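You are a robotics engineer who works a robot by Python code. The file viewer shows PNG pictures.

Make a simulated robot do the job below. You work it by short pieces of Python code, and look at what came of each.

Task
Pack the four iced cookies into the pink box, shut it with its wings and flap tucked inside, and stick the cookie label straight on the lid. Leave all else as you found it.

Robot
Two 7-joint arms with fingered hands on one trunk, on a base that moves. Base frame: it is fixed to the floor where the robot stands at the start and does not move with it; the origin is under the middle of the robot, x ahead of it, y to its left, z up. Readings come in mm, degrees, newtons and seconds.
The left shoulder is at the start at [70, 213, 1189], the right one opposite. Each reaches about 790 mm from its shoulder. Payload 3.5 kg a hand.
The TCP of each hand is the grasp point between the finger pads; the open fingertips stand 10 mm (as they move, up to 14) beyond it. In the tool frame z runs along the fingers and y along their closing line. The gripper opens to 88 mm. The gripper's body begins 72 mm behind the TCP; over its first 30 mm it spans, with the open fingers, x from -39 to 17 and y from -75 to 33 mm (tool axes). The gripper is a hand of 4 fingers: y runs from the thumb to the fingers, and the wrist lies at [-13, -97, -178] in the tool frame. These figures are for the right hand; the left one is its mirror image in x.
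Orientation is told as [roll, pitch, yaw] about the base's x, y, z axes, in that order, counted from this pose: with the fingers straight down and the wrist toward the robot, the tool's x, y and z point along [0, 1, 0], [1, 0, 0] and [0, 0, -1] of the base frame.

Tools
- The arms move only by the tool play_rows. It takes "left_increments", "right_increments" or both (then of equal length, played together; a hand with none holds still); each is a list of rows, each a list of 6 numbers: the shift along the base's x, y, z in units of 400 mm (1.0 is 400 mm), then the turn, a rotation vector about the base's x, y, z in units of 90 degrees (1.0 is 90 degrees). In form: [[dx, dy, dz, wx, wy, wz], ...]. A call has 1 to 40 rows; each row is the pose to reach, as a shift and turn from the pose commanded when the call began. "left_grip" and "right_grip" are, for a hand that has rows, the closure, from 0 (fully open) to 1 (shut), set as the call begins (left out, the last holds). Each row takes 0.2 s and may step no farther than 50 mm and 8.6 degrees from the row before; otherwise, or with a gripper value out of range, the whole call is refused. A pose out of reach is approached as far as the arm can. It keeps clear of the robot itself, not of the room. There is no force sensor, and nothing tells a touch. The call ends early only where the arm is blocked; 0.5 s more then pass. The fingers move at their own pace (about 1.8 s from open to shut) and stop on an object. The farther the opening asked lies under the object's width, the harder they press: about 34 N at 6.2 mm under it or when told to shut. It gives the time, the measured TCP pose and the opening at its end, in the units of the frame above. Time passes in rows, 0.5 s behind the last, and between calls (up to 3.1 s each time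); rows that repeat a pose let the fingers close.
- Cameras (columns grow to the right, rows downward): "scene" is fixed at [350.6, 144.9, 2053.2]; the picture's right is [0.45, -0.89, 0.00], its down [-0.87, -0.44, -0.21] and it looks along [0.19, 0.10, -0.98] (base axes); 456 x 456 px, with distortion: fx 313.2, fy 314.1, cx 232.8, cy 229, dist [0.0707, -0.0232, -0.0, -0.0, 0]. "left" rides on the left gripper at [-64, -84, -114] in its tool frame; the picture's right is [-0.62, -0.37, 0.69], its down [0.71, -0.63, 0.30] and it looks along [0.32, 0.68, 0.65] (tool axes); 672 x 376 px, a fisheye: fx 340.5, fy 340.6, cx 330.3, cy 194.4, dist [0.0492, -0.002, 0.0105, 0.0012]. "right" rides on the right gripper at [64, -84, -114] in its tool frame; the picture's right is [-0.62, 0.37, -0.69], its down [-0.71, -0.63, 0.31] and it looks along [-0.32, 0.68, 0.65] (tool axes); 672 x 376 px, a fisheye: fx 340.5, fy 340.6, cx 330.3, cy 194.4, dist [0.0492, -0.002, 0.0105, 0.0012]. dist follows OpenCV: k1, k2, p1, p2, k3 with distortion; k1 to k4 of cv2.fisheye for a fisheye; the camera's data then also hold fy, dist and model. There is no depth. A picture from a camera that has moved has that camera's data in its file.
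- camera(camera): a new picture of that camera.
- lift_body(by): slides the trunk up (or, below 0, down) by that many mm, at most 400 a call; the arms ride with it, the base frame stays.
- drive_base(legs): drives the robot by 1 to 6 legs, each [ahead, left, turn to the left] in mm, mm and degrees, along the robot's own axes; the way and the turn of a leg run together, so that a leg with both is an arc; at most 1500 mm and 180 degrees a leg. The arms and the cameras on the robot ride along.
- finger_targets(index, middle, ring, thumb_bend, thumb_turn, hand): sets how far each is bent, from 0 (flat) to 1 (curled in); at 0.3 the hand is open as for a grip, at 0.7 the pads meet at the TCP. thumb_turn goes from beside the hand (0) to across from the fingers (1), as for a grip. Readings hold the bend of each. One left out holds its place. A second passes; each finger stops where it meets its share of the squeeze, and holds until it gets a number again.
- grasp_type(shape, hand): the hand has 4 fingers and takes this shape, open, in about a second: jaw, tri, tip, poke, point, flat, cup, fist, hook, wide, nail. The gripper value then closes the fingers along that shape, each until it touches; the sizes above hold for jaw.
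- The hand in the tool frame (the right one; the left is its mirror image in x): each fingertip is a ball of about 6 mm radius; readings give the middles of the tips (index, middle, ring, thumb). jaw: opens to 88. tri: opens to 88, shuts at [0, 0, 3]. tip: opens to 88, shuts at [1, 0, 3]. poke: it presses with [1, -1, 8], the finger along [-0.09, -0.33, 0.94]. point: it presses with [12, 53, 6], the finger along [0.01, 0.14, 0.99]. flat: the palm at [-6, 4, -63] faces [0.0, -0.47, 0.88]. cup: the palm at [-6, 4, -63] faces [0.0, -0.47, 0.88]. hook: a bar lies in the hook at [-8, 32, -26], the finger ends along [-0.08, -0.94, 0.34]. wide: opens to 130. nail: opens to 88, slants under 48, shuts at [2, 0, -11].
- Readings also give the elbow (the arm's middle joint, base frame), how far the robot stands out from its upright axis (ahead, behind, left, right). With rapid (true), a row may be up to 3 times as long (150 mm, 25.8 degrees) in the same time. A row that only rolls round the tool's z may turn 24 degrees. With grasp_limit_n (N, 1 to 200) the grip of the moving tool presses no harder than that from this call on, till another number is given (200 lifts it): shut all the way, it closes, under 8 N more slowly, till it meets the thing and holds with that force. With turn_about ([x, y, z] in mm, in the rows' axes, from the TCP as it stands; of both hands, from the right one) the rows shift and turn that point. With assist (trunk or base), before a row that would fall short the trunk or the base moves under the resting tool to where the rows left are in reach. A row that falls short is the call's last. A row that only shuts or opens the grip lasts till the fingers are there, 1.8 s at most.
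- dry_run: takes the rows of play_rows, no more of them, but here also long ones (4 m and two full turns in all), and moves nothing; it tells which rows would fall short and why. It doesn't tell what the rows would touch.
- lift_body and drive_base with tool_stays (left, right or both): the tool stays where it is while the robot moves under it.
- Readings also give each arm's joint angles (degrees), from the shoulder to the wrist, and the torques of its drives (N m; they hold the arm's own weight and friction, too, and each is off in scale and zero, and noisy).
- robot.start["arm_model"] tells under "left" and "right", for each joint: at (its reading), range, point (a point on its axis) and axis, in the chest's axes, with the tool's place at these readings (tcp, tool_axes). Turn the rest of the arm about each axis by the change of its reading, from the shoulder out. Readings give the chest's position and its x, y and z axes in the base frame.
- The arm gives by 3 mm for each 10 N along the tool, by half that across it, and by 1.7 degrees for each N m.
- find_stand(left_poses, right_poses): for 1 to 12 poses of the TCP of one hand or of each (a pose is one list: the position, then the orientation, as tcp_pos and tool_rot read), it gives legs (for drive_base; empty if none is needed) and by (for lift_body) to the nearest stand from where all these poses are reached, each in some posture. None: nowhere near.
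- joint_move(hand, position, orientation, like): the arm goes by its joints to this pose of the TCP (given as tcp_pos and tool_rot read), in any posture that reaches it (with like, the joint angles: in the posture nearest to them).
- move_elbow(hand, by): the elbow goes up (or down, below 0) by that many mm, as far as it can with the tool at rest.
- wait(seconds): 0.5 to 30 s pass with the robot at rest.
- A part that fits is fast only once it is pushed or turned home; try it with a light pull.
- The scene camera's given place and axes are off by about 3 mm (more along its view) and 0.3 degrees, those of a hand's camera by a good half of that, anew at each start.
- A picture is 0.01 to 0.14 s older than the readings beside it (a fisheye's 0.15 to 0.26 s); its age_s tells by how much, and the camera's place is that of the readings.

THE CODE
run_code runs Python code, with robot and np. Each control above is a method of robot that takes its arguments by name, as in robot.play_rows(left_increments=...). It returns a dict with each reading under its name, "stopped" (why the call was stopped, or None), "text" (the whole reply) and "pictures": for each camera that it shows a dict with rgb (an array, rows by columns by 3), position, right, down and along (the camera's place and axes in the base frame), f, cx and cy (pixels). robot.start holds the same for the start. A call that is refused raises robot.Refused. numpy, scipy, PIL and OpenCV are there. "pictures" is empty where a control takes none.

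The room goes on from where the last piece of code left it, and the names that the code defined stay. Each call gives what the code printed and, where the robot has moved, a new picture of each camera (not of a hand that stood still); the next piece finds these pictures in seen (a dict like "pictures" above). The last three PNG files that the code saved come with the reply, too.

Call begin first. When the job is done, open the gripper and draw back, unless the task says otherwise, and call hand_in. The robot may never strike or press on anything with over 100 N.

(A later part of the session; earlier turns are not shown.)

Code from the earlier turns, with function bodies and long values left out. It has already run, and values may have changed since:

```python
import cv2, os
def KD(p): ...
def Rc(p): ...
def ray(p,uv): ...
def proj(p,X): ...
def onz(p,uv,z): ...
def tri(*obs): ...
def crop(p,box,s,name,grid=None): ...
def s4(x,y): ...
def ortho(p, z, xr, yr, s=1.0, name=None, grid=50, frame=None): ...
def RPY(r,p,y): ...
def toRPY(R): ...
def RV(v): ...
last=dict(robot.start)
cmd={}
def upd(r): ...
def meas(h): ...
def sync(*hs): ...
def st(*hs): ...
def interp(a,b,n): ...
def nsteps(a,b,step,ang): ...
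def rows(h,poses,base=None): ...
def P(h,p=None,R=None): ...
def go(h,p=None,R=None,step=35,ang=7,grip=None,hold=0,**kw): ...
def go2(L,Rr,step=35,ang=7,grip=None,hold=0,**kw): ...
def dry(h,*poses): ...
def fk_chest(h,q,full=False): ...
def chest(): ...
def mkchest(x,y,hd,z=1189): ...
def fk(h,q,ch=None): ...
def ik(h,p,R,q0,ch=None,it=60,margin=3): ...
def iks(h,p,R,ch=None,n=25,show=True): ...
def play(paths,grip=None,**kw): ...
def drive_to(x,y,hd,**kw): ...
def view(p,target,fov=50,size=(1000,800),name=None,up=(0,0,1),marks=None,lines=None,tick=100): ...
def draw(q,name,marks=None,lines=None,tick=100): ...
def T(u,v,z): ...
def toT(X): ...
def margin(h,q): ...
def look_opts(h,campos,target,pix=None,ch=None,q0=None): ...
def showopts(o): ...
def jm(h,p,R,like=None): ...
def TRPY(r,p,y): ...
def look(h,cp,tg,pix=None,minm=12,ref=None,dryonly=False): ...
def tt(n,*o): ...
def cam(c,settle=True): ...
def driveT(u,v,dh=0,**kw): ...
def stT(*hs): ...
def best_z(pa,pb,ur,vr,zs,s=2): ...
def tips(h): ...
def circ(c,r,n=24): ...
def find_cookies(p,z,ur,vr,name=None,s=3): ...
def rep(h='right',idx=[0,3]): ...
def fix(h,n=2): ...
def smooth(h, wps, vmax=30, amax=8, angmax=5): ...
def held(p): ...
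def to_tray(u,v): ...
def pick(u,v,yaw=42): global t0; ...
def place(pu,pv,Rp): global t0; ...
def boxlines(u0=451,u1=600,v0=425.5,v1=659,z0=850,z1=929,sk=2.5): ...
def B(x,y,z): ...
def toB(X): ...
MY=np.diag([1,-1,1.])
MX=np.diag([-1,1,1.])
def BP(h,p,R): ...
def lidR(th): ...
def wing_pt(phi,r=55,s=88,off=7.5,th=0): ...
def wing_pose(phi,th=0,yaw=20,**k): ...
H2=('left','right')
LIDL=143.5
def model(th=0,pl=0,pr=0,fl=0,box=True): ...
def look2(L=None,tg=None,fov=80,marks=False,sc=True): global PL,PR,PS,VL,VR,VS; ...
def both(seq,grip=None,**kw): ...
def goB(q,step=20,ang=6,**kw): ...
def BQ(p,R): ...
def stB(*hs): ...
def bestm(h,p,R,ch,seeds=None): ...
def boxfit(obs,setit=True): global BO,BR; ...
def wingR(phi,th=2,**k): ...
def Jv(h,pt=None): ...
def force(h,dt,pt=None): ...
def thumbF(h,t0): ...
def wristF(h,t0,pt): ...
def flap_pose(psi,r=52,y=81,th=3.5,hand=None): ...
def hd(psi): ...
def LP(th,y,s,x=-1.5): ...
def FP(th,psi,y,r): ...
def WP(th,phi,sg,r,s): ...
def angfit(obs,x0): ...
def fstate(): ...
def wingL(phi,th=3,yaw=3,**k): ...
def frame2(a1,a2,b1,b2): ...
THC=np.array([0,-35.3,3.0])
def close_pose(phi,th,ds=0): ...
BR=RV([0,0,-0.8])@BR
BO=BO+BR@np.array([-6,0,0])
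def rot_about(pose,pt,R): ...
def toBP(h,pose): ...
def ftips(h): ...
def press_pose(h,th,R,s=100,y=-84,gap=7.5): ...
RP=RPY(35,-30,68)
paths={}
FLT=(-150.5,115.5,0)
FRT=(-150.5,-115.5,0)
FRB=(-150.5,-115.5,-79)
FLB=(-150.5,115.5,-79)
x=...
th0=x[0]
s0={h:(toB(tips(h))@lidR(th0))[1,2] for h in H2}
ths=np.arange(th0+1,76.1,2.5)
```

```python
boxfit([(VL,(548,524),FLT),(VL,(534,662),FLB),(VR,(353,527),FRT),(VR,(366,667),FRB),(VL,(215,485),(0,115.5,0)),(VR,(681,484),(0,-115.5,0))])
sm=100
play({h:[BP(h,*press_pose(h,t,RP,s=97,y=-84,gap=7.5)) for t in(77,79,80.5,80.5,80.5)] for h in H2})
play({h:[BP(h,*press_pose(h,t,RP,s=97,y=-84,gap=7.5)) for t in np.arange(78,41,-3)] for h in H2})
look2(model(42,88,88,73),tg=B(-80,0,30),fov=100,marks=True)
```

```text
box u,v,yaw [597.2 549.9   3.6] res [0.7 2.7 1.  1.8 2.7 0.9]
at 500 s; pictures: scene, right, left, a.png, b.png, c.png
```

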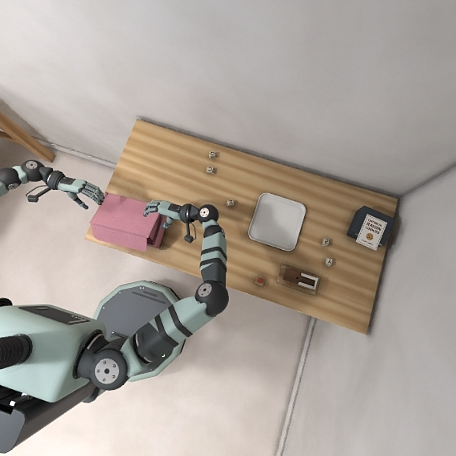

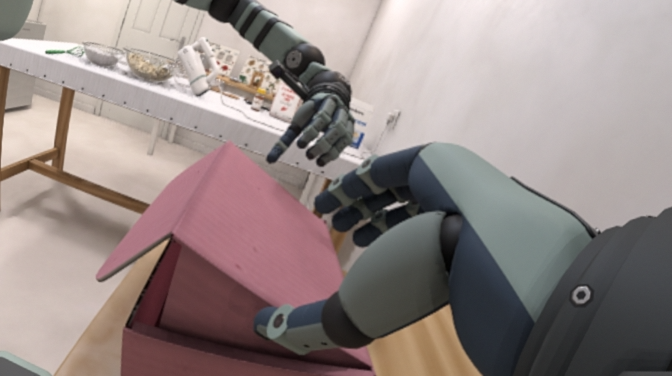

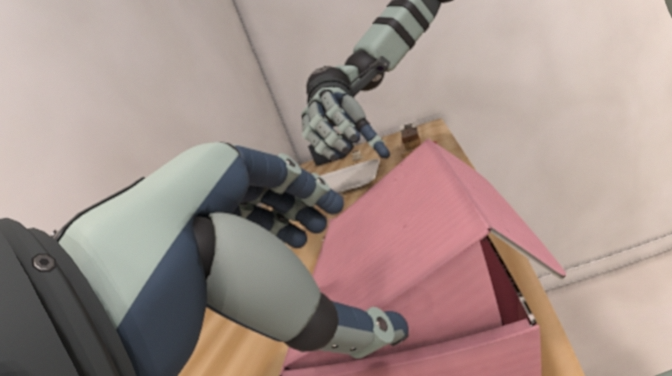

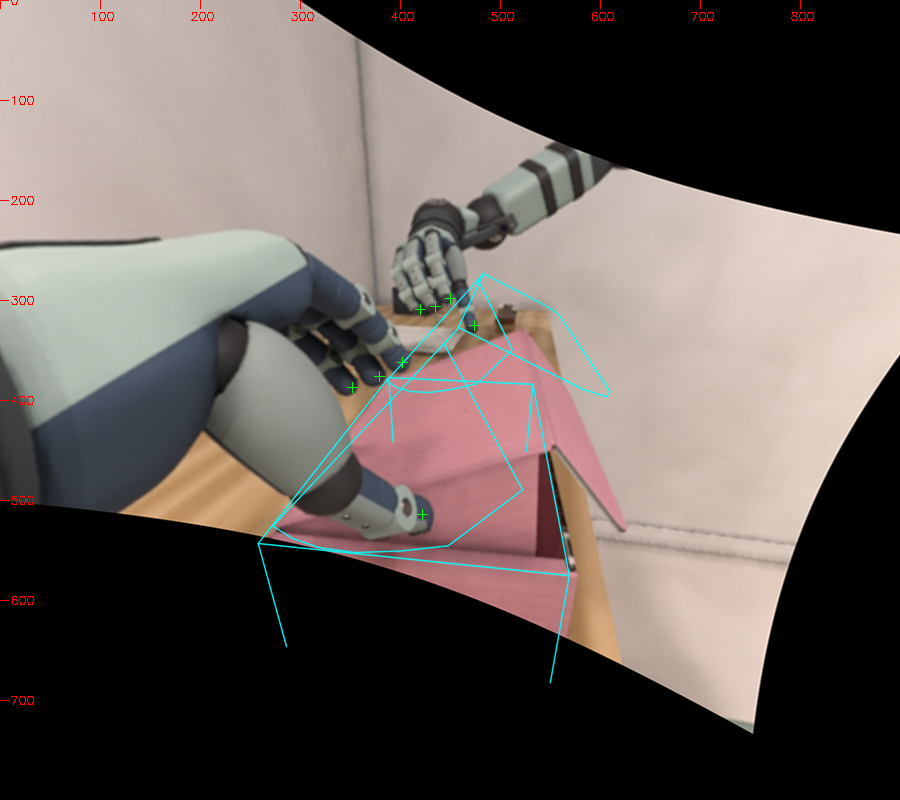

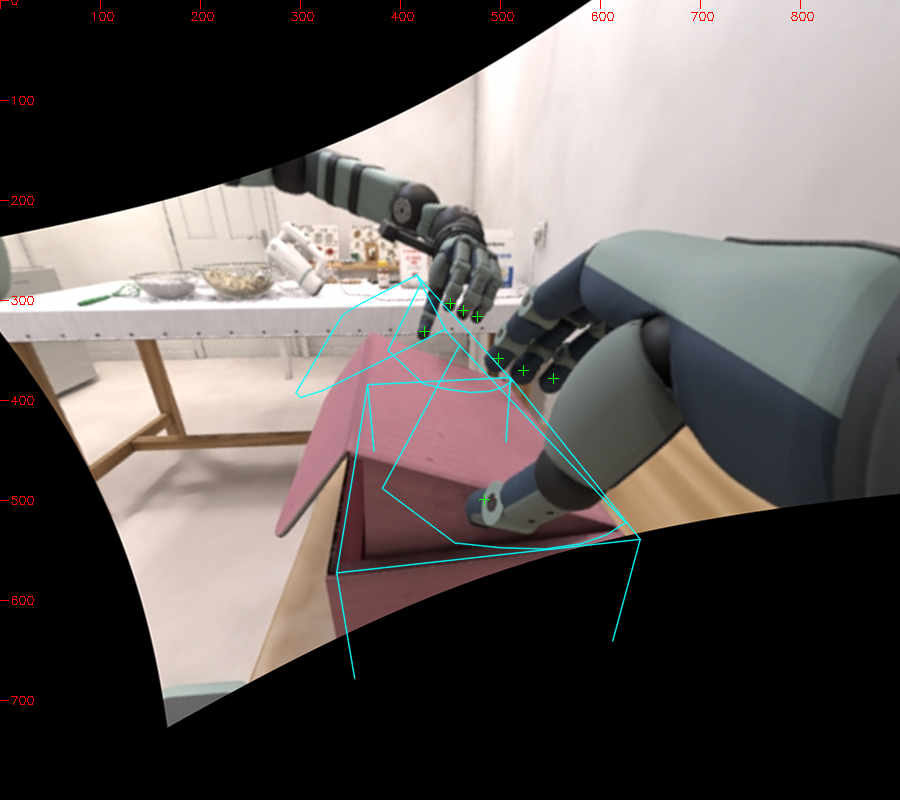

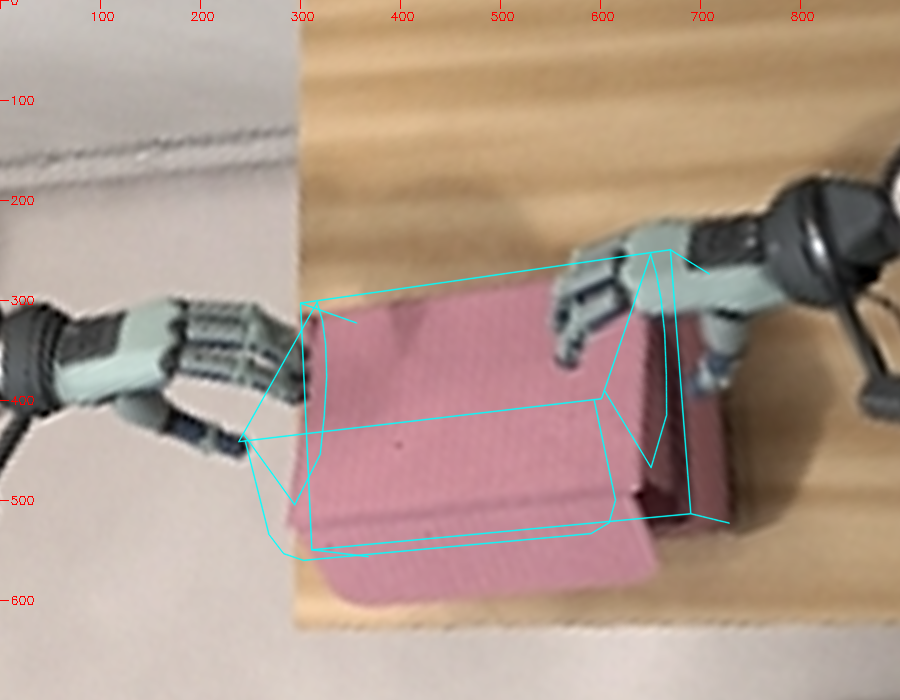

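```python
boxfit([(VL,(577,572),FLT),(VR,(327,576),FRT),(VL,(276,531),(0,105,0)),(VR,(623,531),(0,-105,0))])
x=angfit([(VL,(553,446),lambda x:LP(x[0],105,LIDL+1.5)),(VR,(347,452),lambda x:LP(x[0],-105,LIDL+1.5)),(VL,(524,331),lambda x:LP(x[0],-105,LIDL+1.5)),(VR,(373,334),lambda x:LP(x[0],105,LIDL+1.5)),(VL,(624,530),lambda x:FP(x[0],x[1],90,72)),(VR,(278,536),lambda x:FP(x[0],x[1],-90,72))],[65,75])
th0=x[0]
RW=RPY(55,-60,38)
def lift_pose(th,y,r=24,s=112,R=RW):
    return lidR(th)@np.array([-r,-y,s])-R@THC,R
q=lift_pose(th0,111); print((q[0]+ftips('right')@q[1].T).round(0),((q[0]+ftips('right')@q[1].T)@lidR(th0)).round(0))
p,R=toBP('right',cmd['right']); goB((p+np.array([0,-35,15]),R),step=15)
goB(lift_pose(th0,150),step=15); goB(lift_pose(th0,124),step=10)
for h in H2: fix(h)
look2(model(th0,88,88,73),tg=B(-90,0,20),fov=100,marks=True,sc=False)
```

```text
box u,v,yaw [595.  548.3   3.5] res [0.4 0.9 3.  2.9]
[66.5 73.5] [1.8 2.6 1.  2.6 2.5 1. ]
[[ -90.  -89.   84.]
 [ -76.  -89.   79.]
 [ -62.  -93.   75.]
 [-113. -112.   24.]] [[  41.  -89.  116.]
 [  42.  -89.  101.]
 [  44.  -93.   87.]
 [ -23. -112.  113.]]
at 508 s; pictures: scene, right, left, a.png, b.png
```

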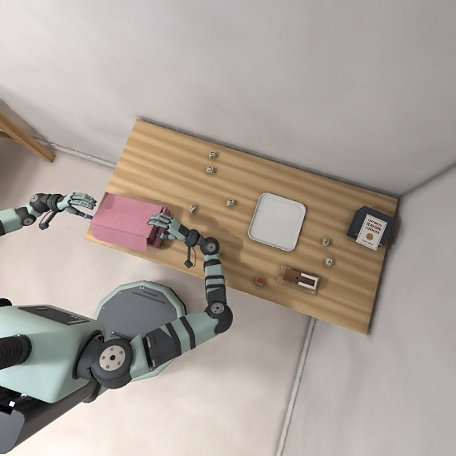

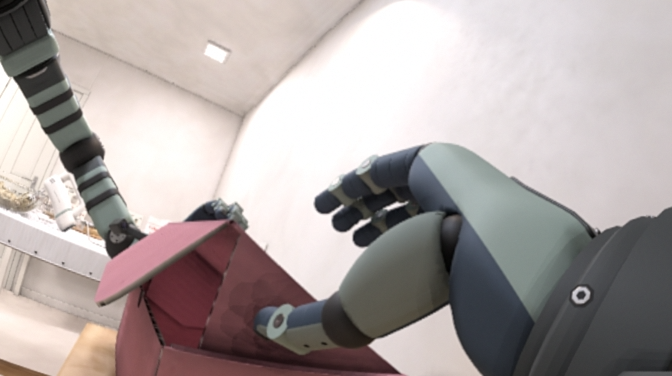

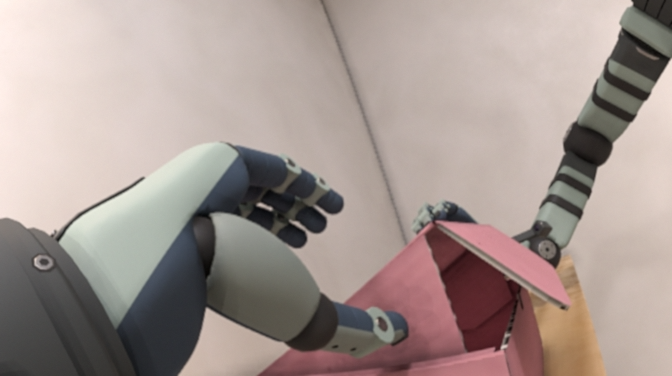

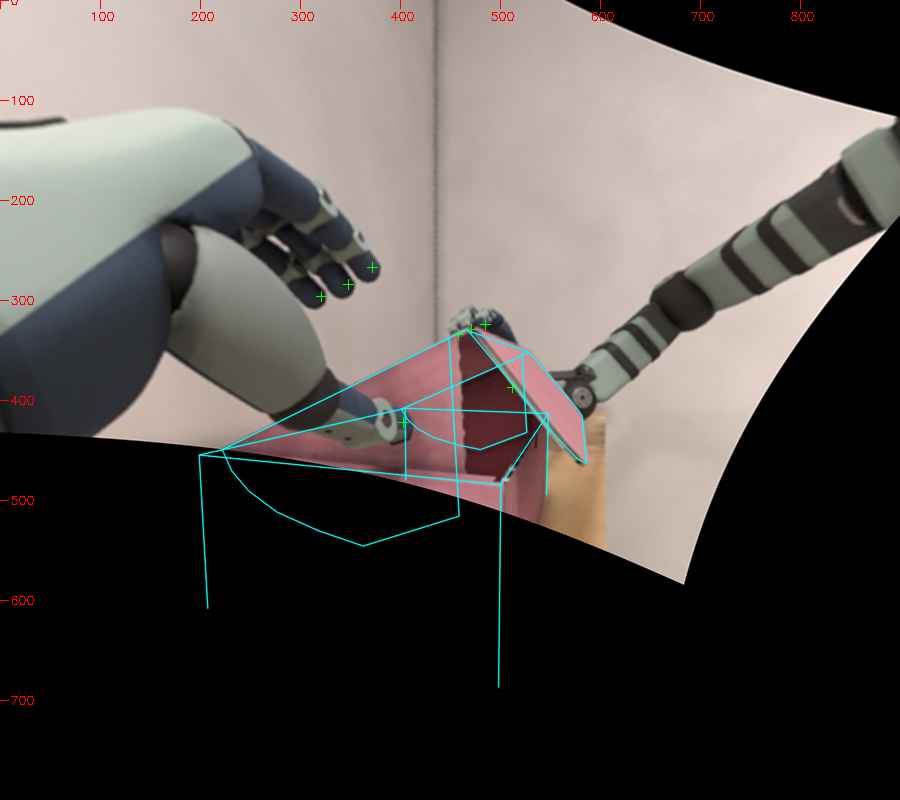

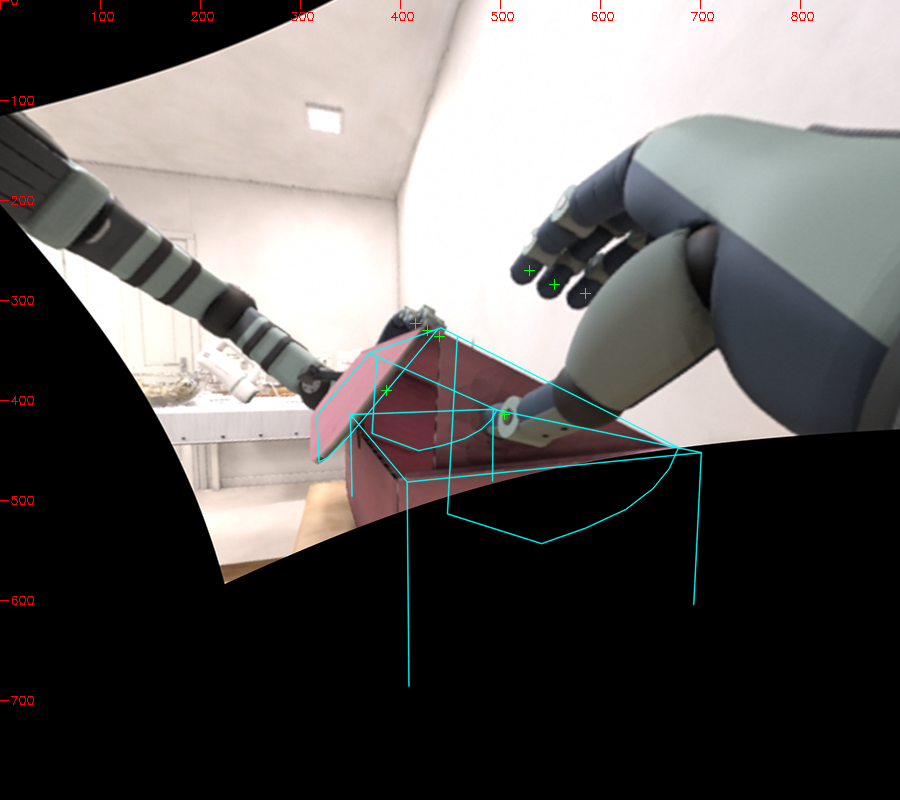

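```python
goB(lift_pose(th0,110.5),step=4,hold=1); stB()
both([lift_pose(t,110.5) for t in np.linspace(th0-1,53,8)]+[lift_pose(53,110.5)])
Q1=cam('left');Q2=cam('right',False)
goB(lift_pose(53,122),step=3); goB(lift_pose(53,160),step=15)
look2(model(53,88,88,73),tg=B(-90,0,20),fov=100,marks=True)
```

```text
left B [-95.9 103.9  54.5] [-55.5 -59.6 -37.7] w 60.0 err [2.1 1.4 0.4] q [ 55.  58.  85.  95. -36. -48. -77.] tq [7.13, 2.98, 4.5, 2.24, -0.91, -0.15, -0.09]
right B [ -98.8 -101.9   54. ] [ 54.9 -60.1  37.8] w 58.2 err [-0.8  0.6 -0.1] q [ 65.  50.  71.  82. -55. -54. -60.] tq [13.05, 2.81, 5.72, 1.8, -0.93, 0.08, -0.04]
at 514 s; pictures: scene, right, left, a.png, b.png, c.png
```

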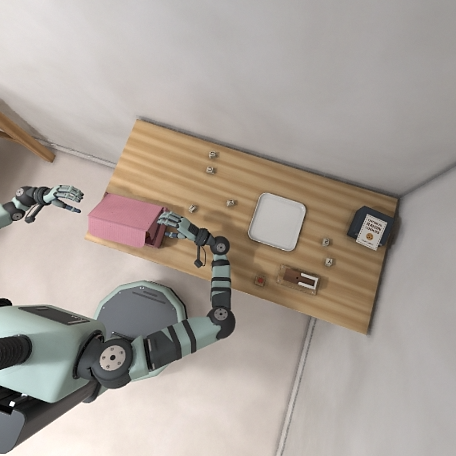

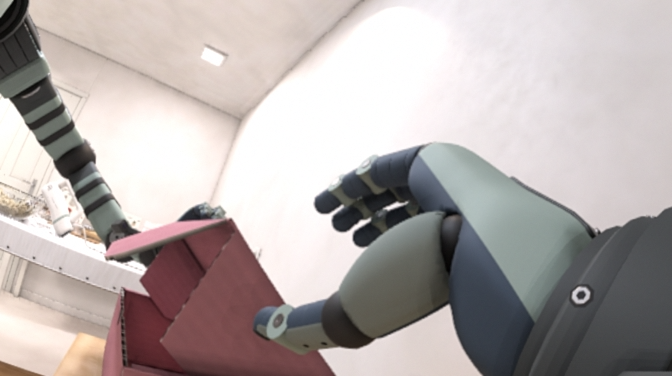

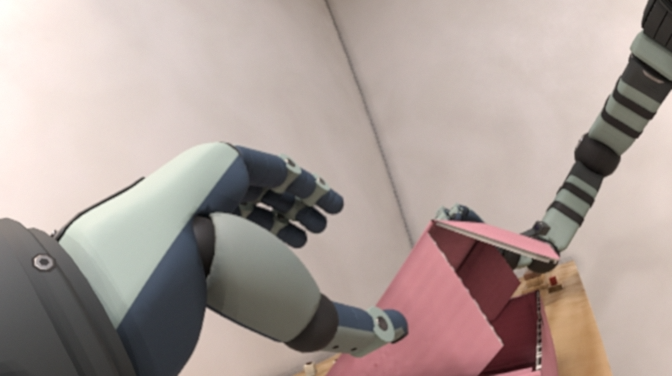

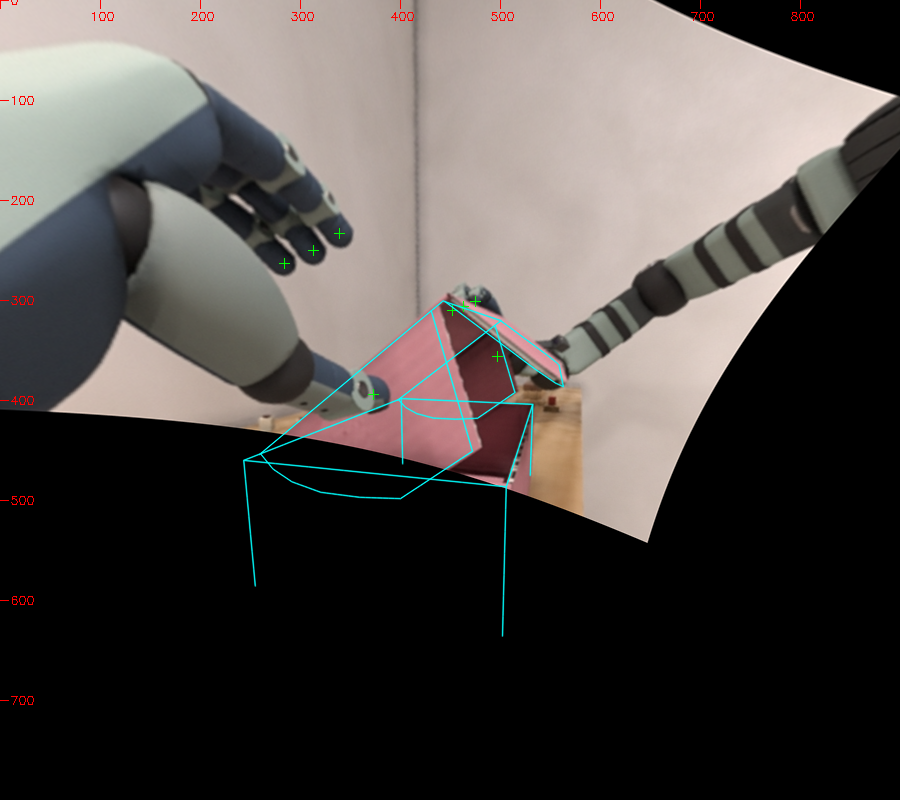

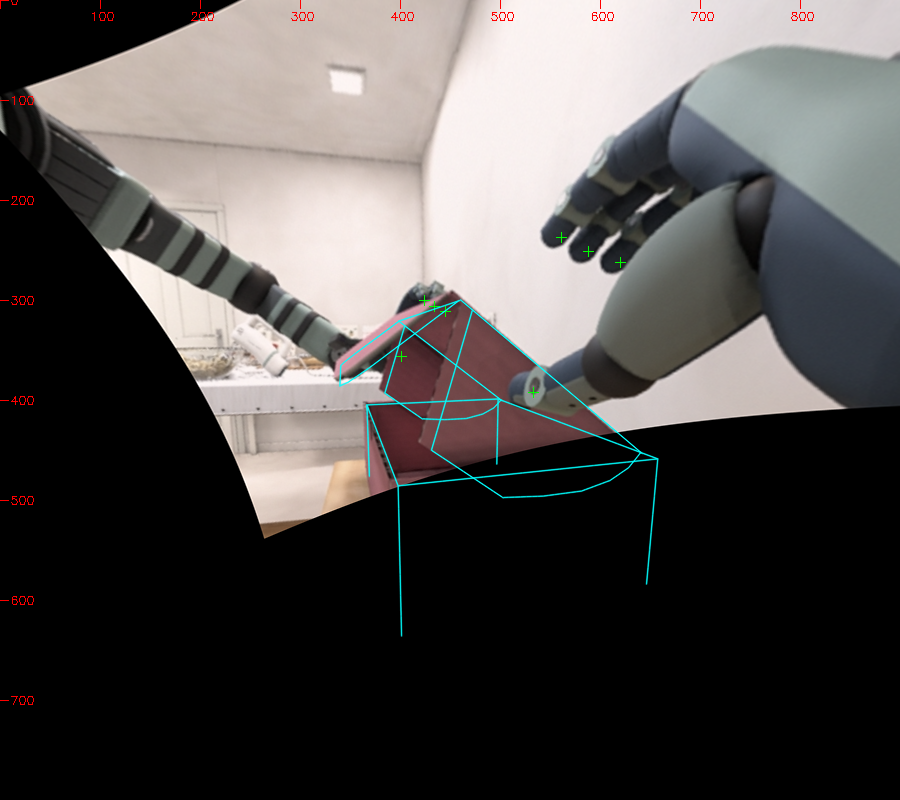

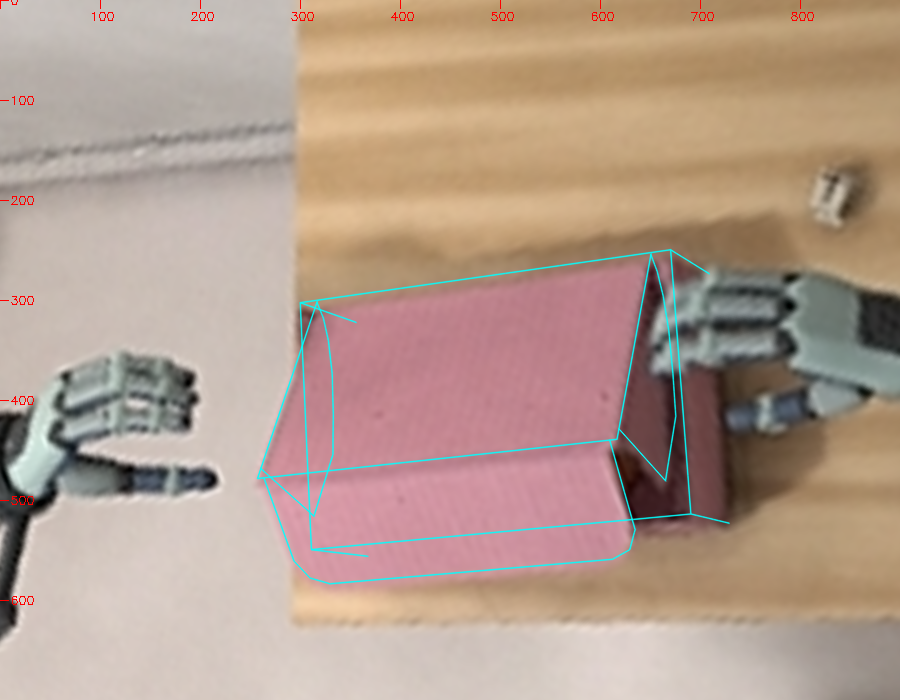

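```python
LIDL=145.0
RT=frame2([0,1,0],[0,0,1],[0.92,0.22,-0.26],[-0.3,0.9,-0.3])
upd(robot.finger_targets(index=0.455,middle=0.455,ring=0.455,thumb_bend=0.455,hand='right')); print(last['right_fingertips'],last['right_gripper_width'])
THR=np.array(last['right_fingertips'][3])
def tuck_pose(psi,th,r=43,y=-62,off=8):
    a=np.radians(psi); pt=np.array([-1.5-r*np.sin(a)+off*np.cos(a),y,LIDL+r*np.cos(a)+off*np.sin(a)])
    return BQ(lidR(th)@(pt-RT@THR),lidR(th)@RT)
for psi,th in((55,53),(109,53),(108,68)):
    p,R=tuck_pose(psi,th); tp=toB([p+R@np.array(t) for t in last['right_fingertips']])
    print(psi,th,round(bestm('right',p,R,chest())[0]),tp.round(0).tolist(),(tp@lidR(th)).round(0).tolist())
RBS=(-6,0,-87)
wl=[BQ([-60,190,130],(-40,-40,-55)),BQ([20,90,110],(-10,-10,-80)),BQ([28,-25,60],RBS),BQ([24,-25,-18],RBS),BQ([10,-25,-18],RBS)]
dry('left',*wl)
a=tuck_pose(55,53); wr=[(a[0]+BR@np.array([-20,-110,10]),a[1]),a]
dry('right',*wr);
```

```text
[[4.6, 33.2, 3.7], [-8.5, 33.7, 4.3], [-24.4, 34.6, -0.3], [-0.7, -34.0, 1.4]] 54.2
55 53 18 [[-111.0, -43.0, 123.0], [-102.0, -47.0, 114.0], [-92.0, -57.0, 105.0], [-160.0, -62.0, 80.0]] [[31.0, -43.0, 163.0], [29.0, -47.0, 150.0], [29.0, -57.0, 137.0], [-32.0, -62.0, 176.0]]
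109 53 27 [[-89.0, -43.0, 90.0], [-80.0, -47.0, 81.0], [-70.0, -57.0, 72.0], [-138.0, -62.0, 48.0]] [[18.0, -43.0, 125.0], [17.0, -47.0, 113.0], [16.0, -57.0, 99.0], [-45.0, -62.0, 139.0]]
108 68 32 [[-110.0, -43.0, 64.0], [-99.0, -47.0, 58.0], [-87.0, -57.0, 52.0], [-146.0, -62.0, 11.0]] [[18.0, -43.0, 126.0], [16.0, -47.0, 113.0], [16.0, -57.0, 100.0], [-45.0, -62.0, 139.0]]
every row is in reach
left fingertips at the last pose, as now bent (base frame): [[529.0, 572.0, 909.0], [542.0, 575.0, 907.0], [556.0, 579.0, 909.0], [515.0, 641.0, 908.0]]
every row is in reach
right fingertips at the last pose, as now bent (base frame): [[409.0, 564.0, 1052.0], [419.0, 561.0, 1043.0], [430.0, 554.0, 1034.0], [364.0, 535.0, 1009.0]]
at 515 s; pictures: scene, right
```

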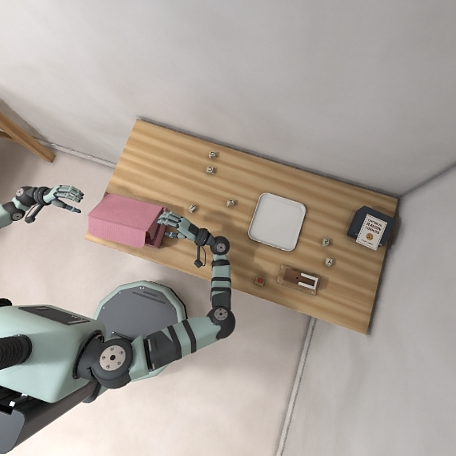

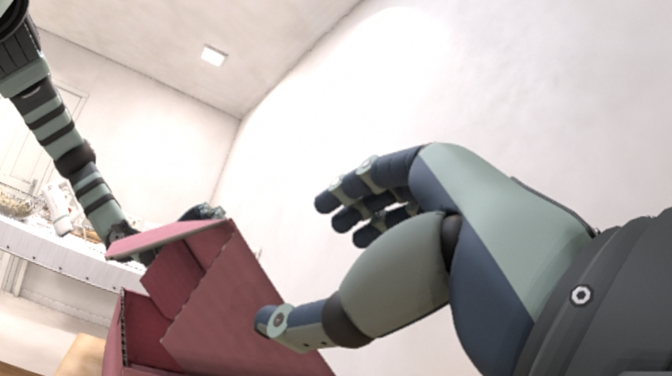

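```python
play({'left':smooth('left',wl[:4],vmax=30,angmax=6)},{'left':0.0},grasp_limit_n=200); fix('left')
PL=cam('left'); view(PL,B(0,-25,-10),100,(900,800),'d.png',lines=model(53,88,88,73),marks=list(tips('left')))
print(toB(tips('left')).round(0).tolist())
upd(robot.finger_targets(index=0.515,middle=0.515,ring=0.515,hand='right')); print(last['right_fingertips'])
p,R=cmd['right']
play({'right':smooth('right',[(p+BR@np.array([0,-30,10]),R),wr[0],wr[1]],vmax=25,angmax=6)}); fix('right'); stB()
look2(model(53,88,88,73),tg=B(-110,-30,30),fov=100,marks=True)
os.replace('d.png','a.png')
```

```text
[[21.0, -74.0, -20.0], [36.0, -73.0, -23.0], [50.0, -72.0, -22.0], [20.0, 26.0, -20.0]]
[[4.6, 28.8, 4.0], [-9.0, 29.3, 4.6], [-23.4, 28.6, -0.6], [-0.7, -34.0, 1.4]]
left B [ 23.7 -25.4 -19.1] [ -6.2  -0.1 -86.5] w 83.3 err [-0.3 -0.4 -1.1] q [101.   6.  50.  56.  18. -46. -89.] tq [11.7, 0.03, 3.58, -2.36, -0.74, -0.13, 0.08]
right B [-132.9  -56.1  100.1] [ 58.5 -36.   16. ] w 47.6 err [ 1.3 -0.8 -1.4] q [ 86.  68.  60. 127. -25.  -7. -67.] tq [8.87, 1.18, 6.0, 2.55, -1.37, -0.15, -0.05]
at 529 s; pictures: scene, right, left, a.png, b.png, c.png
```

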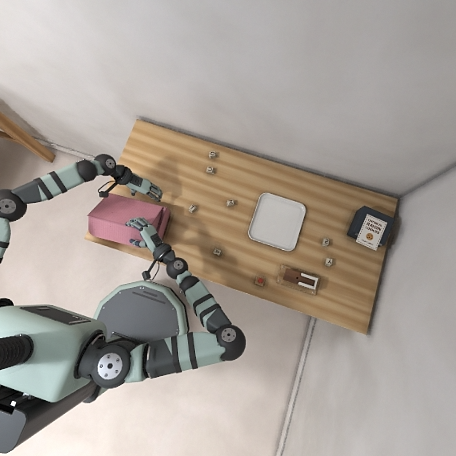

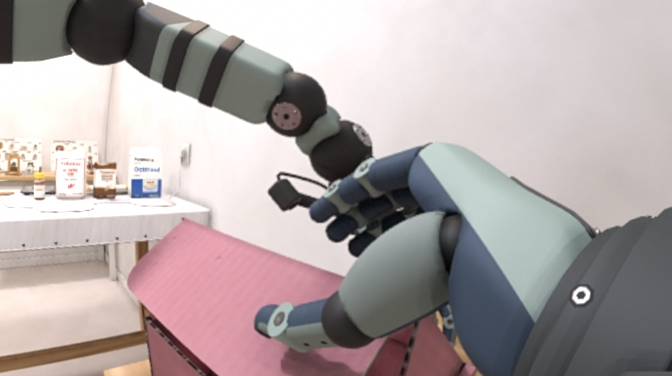

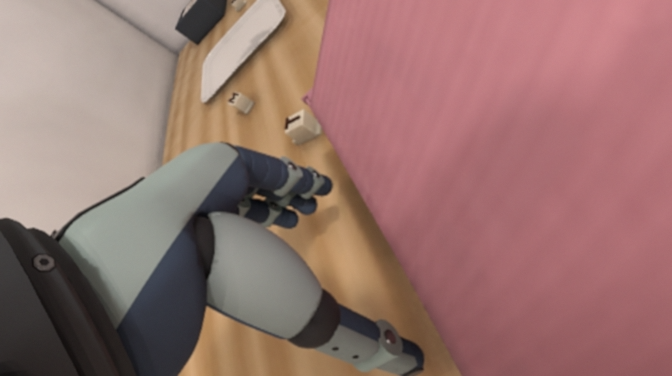

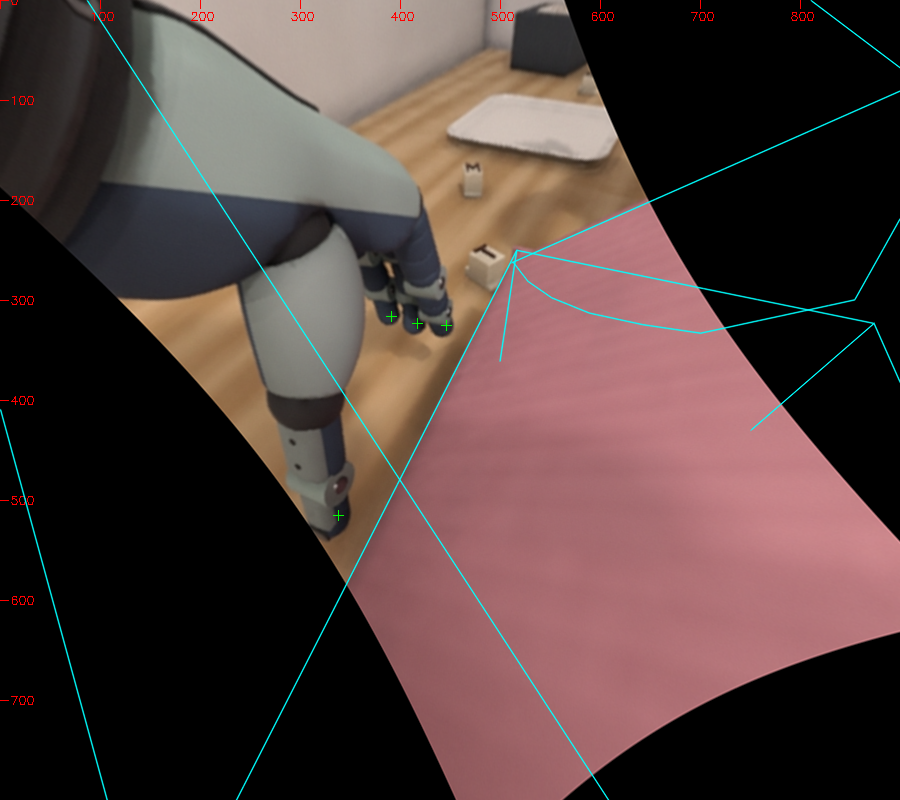

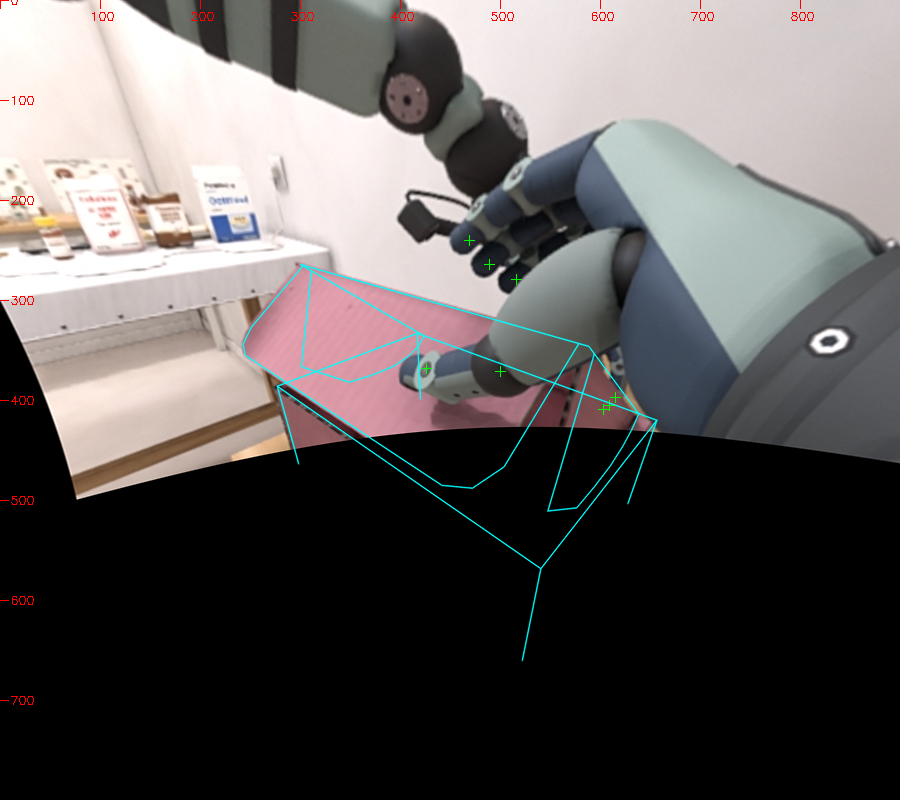

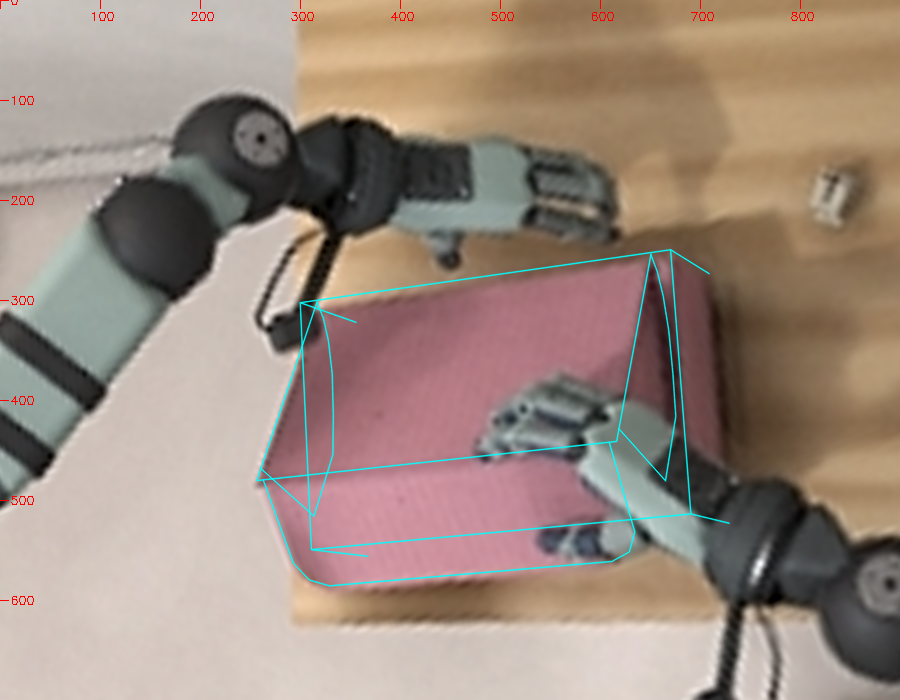

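```python
go('left',*BQ([9.5,-25,-18],RBS),step=4); print(toB(tips('left')).round(1).tolist())
tl0=np.array(last['left_joint torques'])
play({'right':[tuck_pose(a,53) for a in np.arange(60,111,5)]+[tuck_pose(112,53)]*2}); stB()
print(toB(tips('left')).round(1).tolist(),force('left',np.array(last['left_joint torques'])-tl0))
look2(model(53,88,88,110),tg=B(-110,-10,30),fov=90,marks=True)
view(PL,B(0,-25,-10),100,(900,800),'a.png',lines=model(53,88,88,110)[:5],marks=list(tips('left')));
```

```text
[[6.7, -72.7, -20.1], [21.9, -72.6, -22.9], [35.6, -71.5, -21.9], [6.8, 26.9, -20.3]]
left B [ 10.4 -23.1 -19.3] [ -6.2   0.  -87. ] w 82.0 err [ 0.9  1.9 -1.3] q [100.   8.  56.  60.  26. -42. -95.] tq [11.09, -0.47, 4.28, -1.16, -0.72, -0.52, 0.1]
right B [-112.   -54.5   68. ] [ 58.5 -35.9  16.1] w 48.3 err [-2.3  0.9  0.3] q [ 80.  62.  62. 118. -28. -11. -68.] tq [10.19, 1.35, 6.14, 1.31, -1.21, 0.26, -0.18]
[[7.0, -72.7, -19.9], [22.2, -72.6, -22.7], [35.9, -71.5, -21.7], [7.1, 27.0, -20.1]] [1.6 1.  1.2]
at 534 s; pictures: scene, right, left, b.png, c.png, a.png
```

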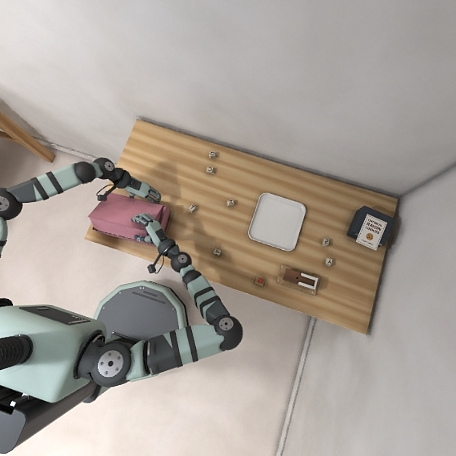

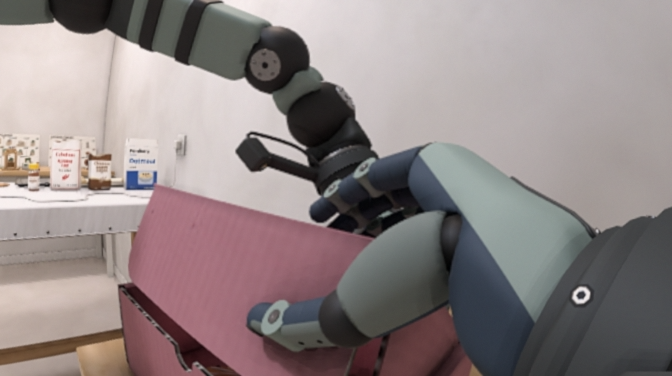

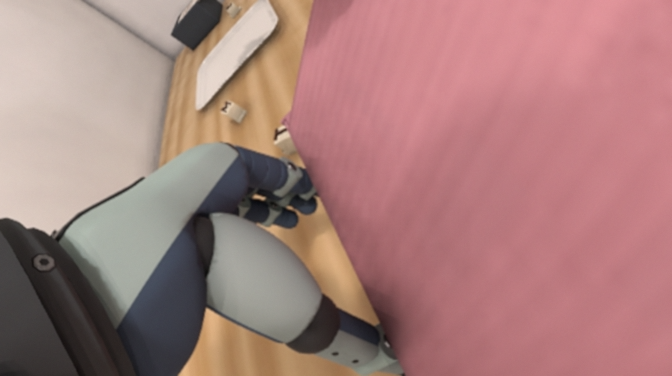

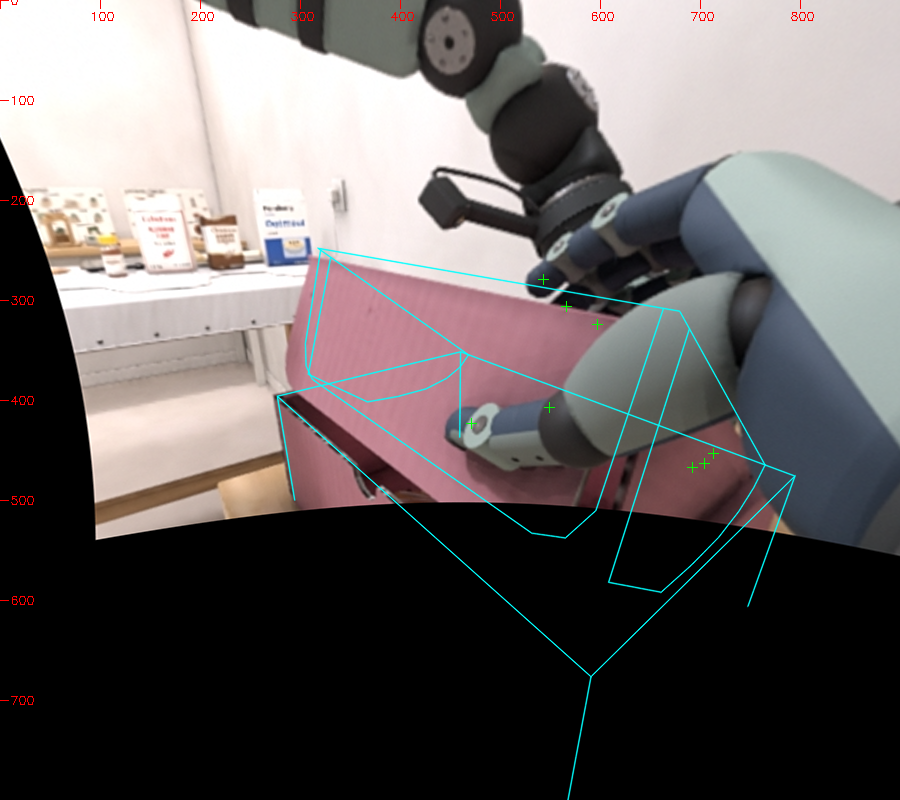

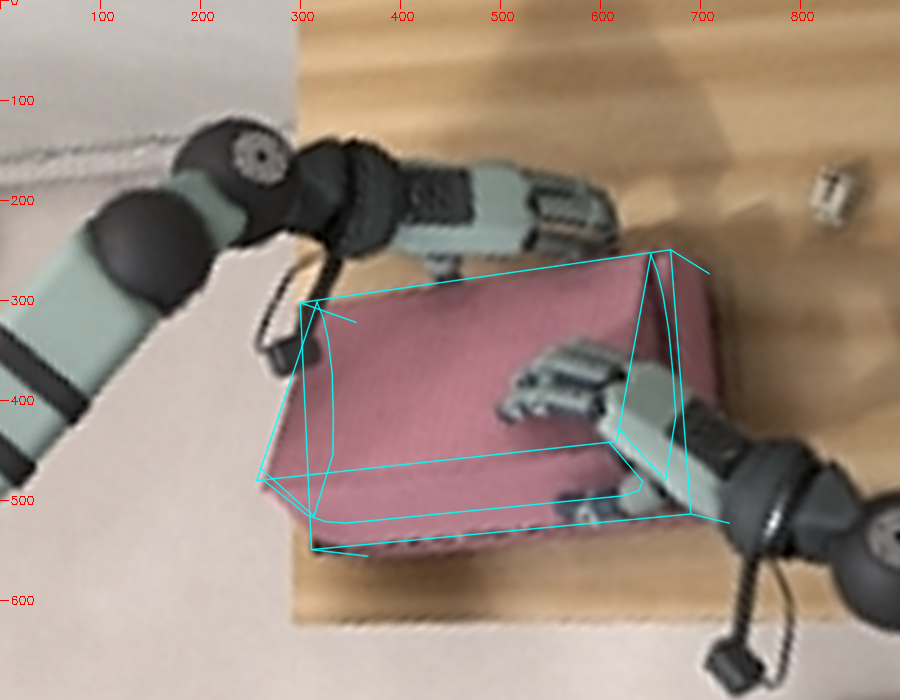

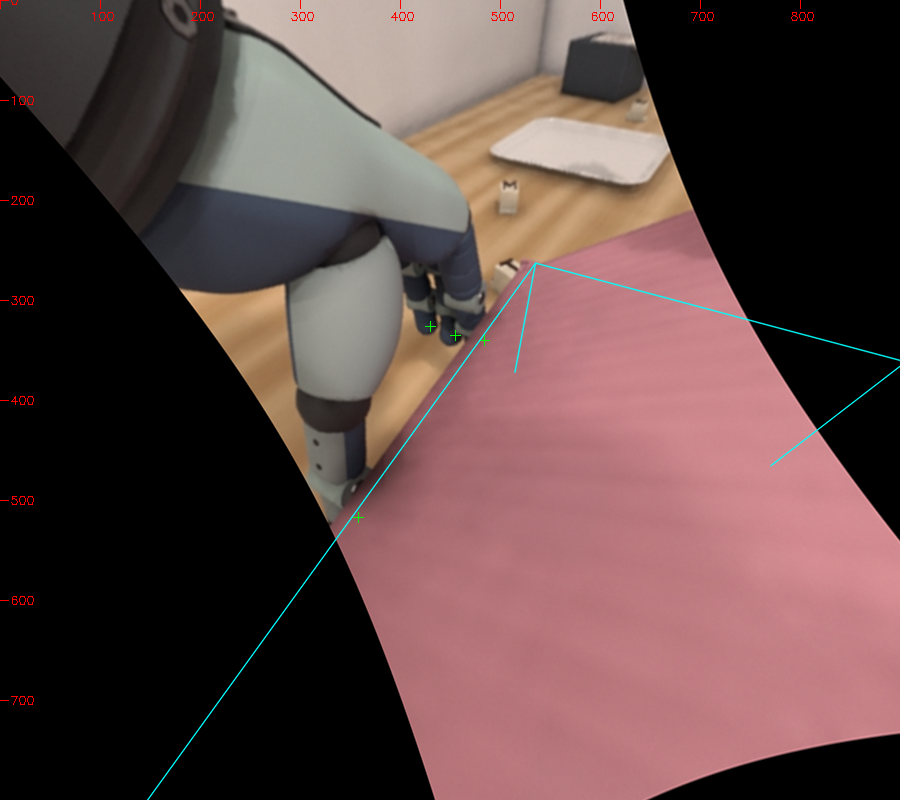

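```python
BO=BO+BR@np.array([2,0,0])
def flapfit(c_crease,c_corner,edge=None):
    return angfit([(VR,c_crease,lambda x:LP(x[0],105,LIDL+1.5,x=0)),(VR,c_corner,lambda x:FP(x[0],x[1],95,67.5))],[55,100])
x=flapfit((313,256),(292,389)); print(FP(x[0],x[1],0,72),last['right_fingertips'])
play({'right':[tuck_pose(a,53.5) for a in (113,116,119,119)]}); stB('right')
look2(model(56,88,88,108),tg=B(-130,0,20),fov=70,marks=True); os.remove('a.png')
```

```text
[ 57.  102.3] [3.7 3.9]
[-147.9    0.    10.3] [[4.2, 28.2, 4.7], [-9.4, 26.8, 4.2], [-23.0, 28.0, -0.2], [2.9, -36.1, 1.8]]
right B [-107.8  -56.4   64.5] [ 58.1 -36.4  16.2] w 50.7 err [-2.5 -1.  -0.3] q [ 79.  61.  62. 117. -29. -12. -68.] tq [10.3, 1.3, 6.36, 1.2, -1.31, 0.26, -0.17]
at 538 s; pictures: scene, right, left, b.png, c.png
```

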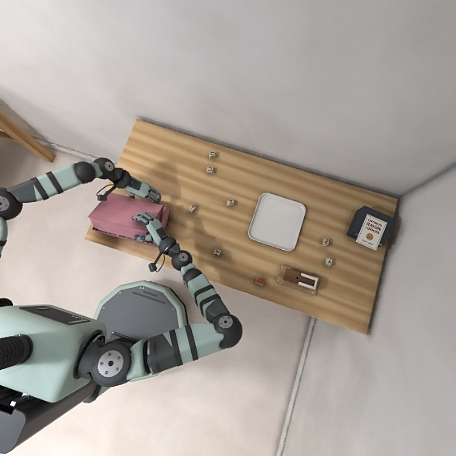

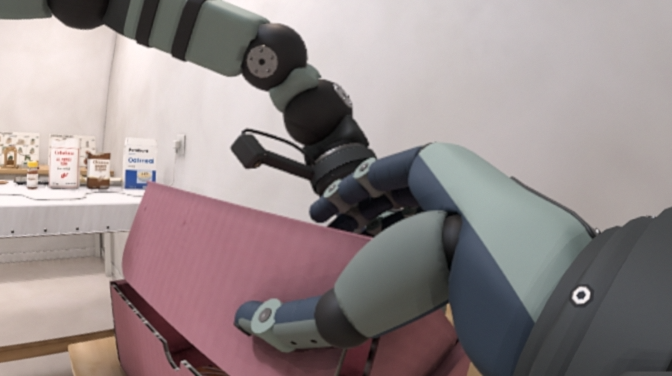

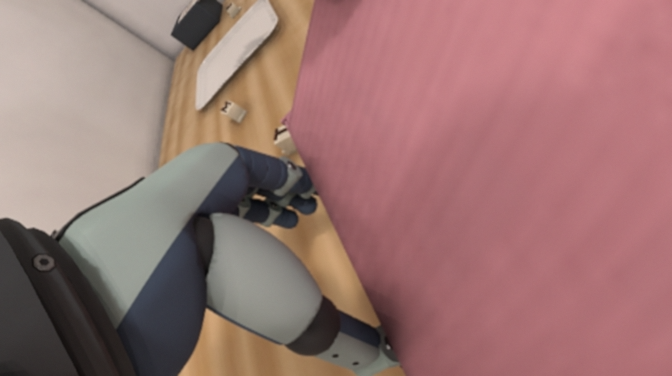

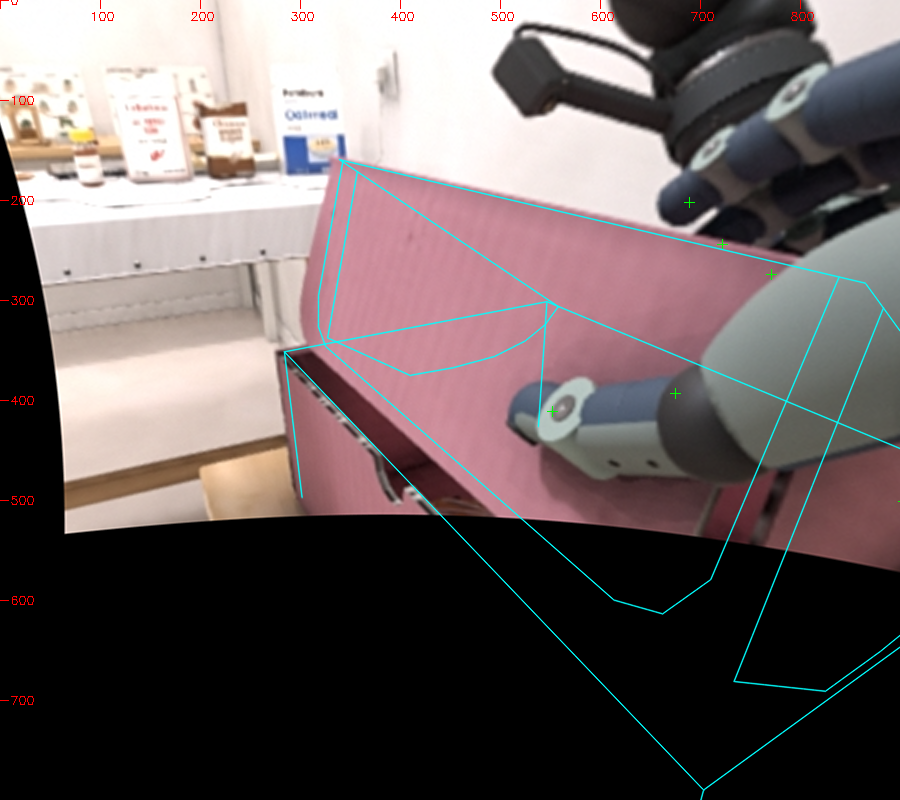

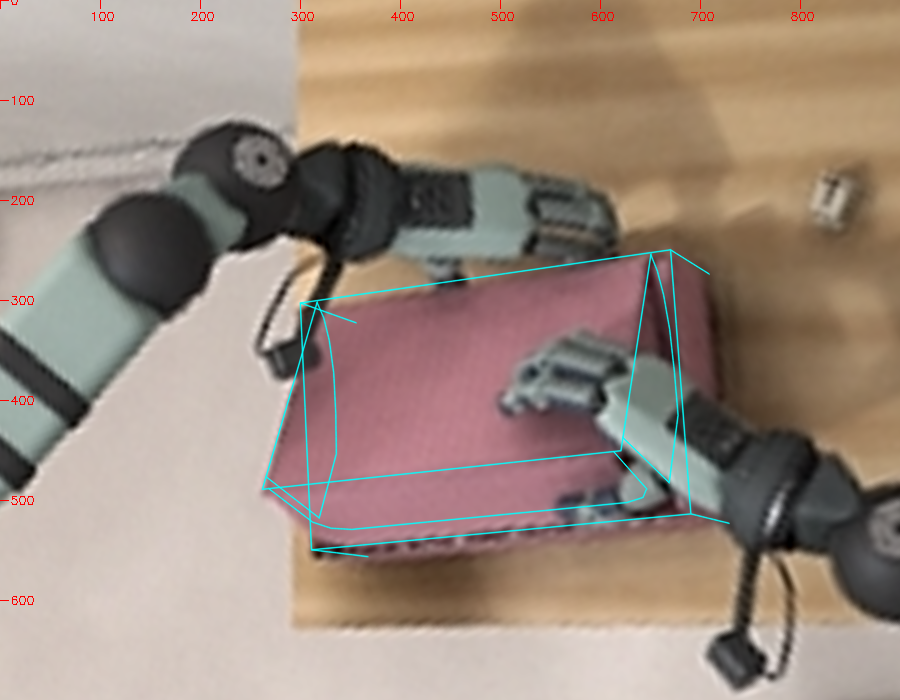

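```python
print(last['right_fingertips'])
play({'right':[tuck_pose(a,53.5,r=r) for a,r in ((121,44),(123,45),(125,46),(125,46))]}); stB('right'); print(last['right_fingertips'],toB(tips('right')).round(0).tolist())
look2(model(57,88,88,108),tg=B(-140,20,15),fov=55,marks=True); os.remove('a.png')
draw(VS,'c.png')
```

```text
[[4.2, 28.2, 4.7], [-9.4, 26.8, 4.2], [-23.0, 28.0, -0.2], [6.7, -37.7, 1.3]]
right B [-103.9  -55.9   59.3] [ 58.1 -36.4  16.3] w 53.3 err [-3.  -0.5 -1.3] q [ 79.  60.  62. 115. -29. -12. -67.] tq [10.36, 1.21, 6.2, 1.1, -1.3, 0.3, -0.2]
[[4.2, 28.2, 4.7], [-9.4, 26.8, 4.2], [-23.0, 28.0, -0.2], [11.9, -39.6, 1.1]] [[-84.0, -44.0, 77.0], [-77.0, -50.0, 67.0], [-68.0, -58.0, 60.0], [-142.0, -59.0, 43.0]]
at 545 s; pictures: scene, right, b.png, c.png
```

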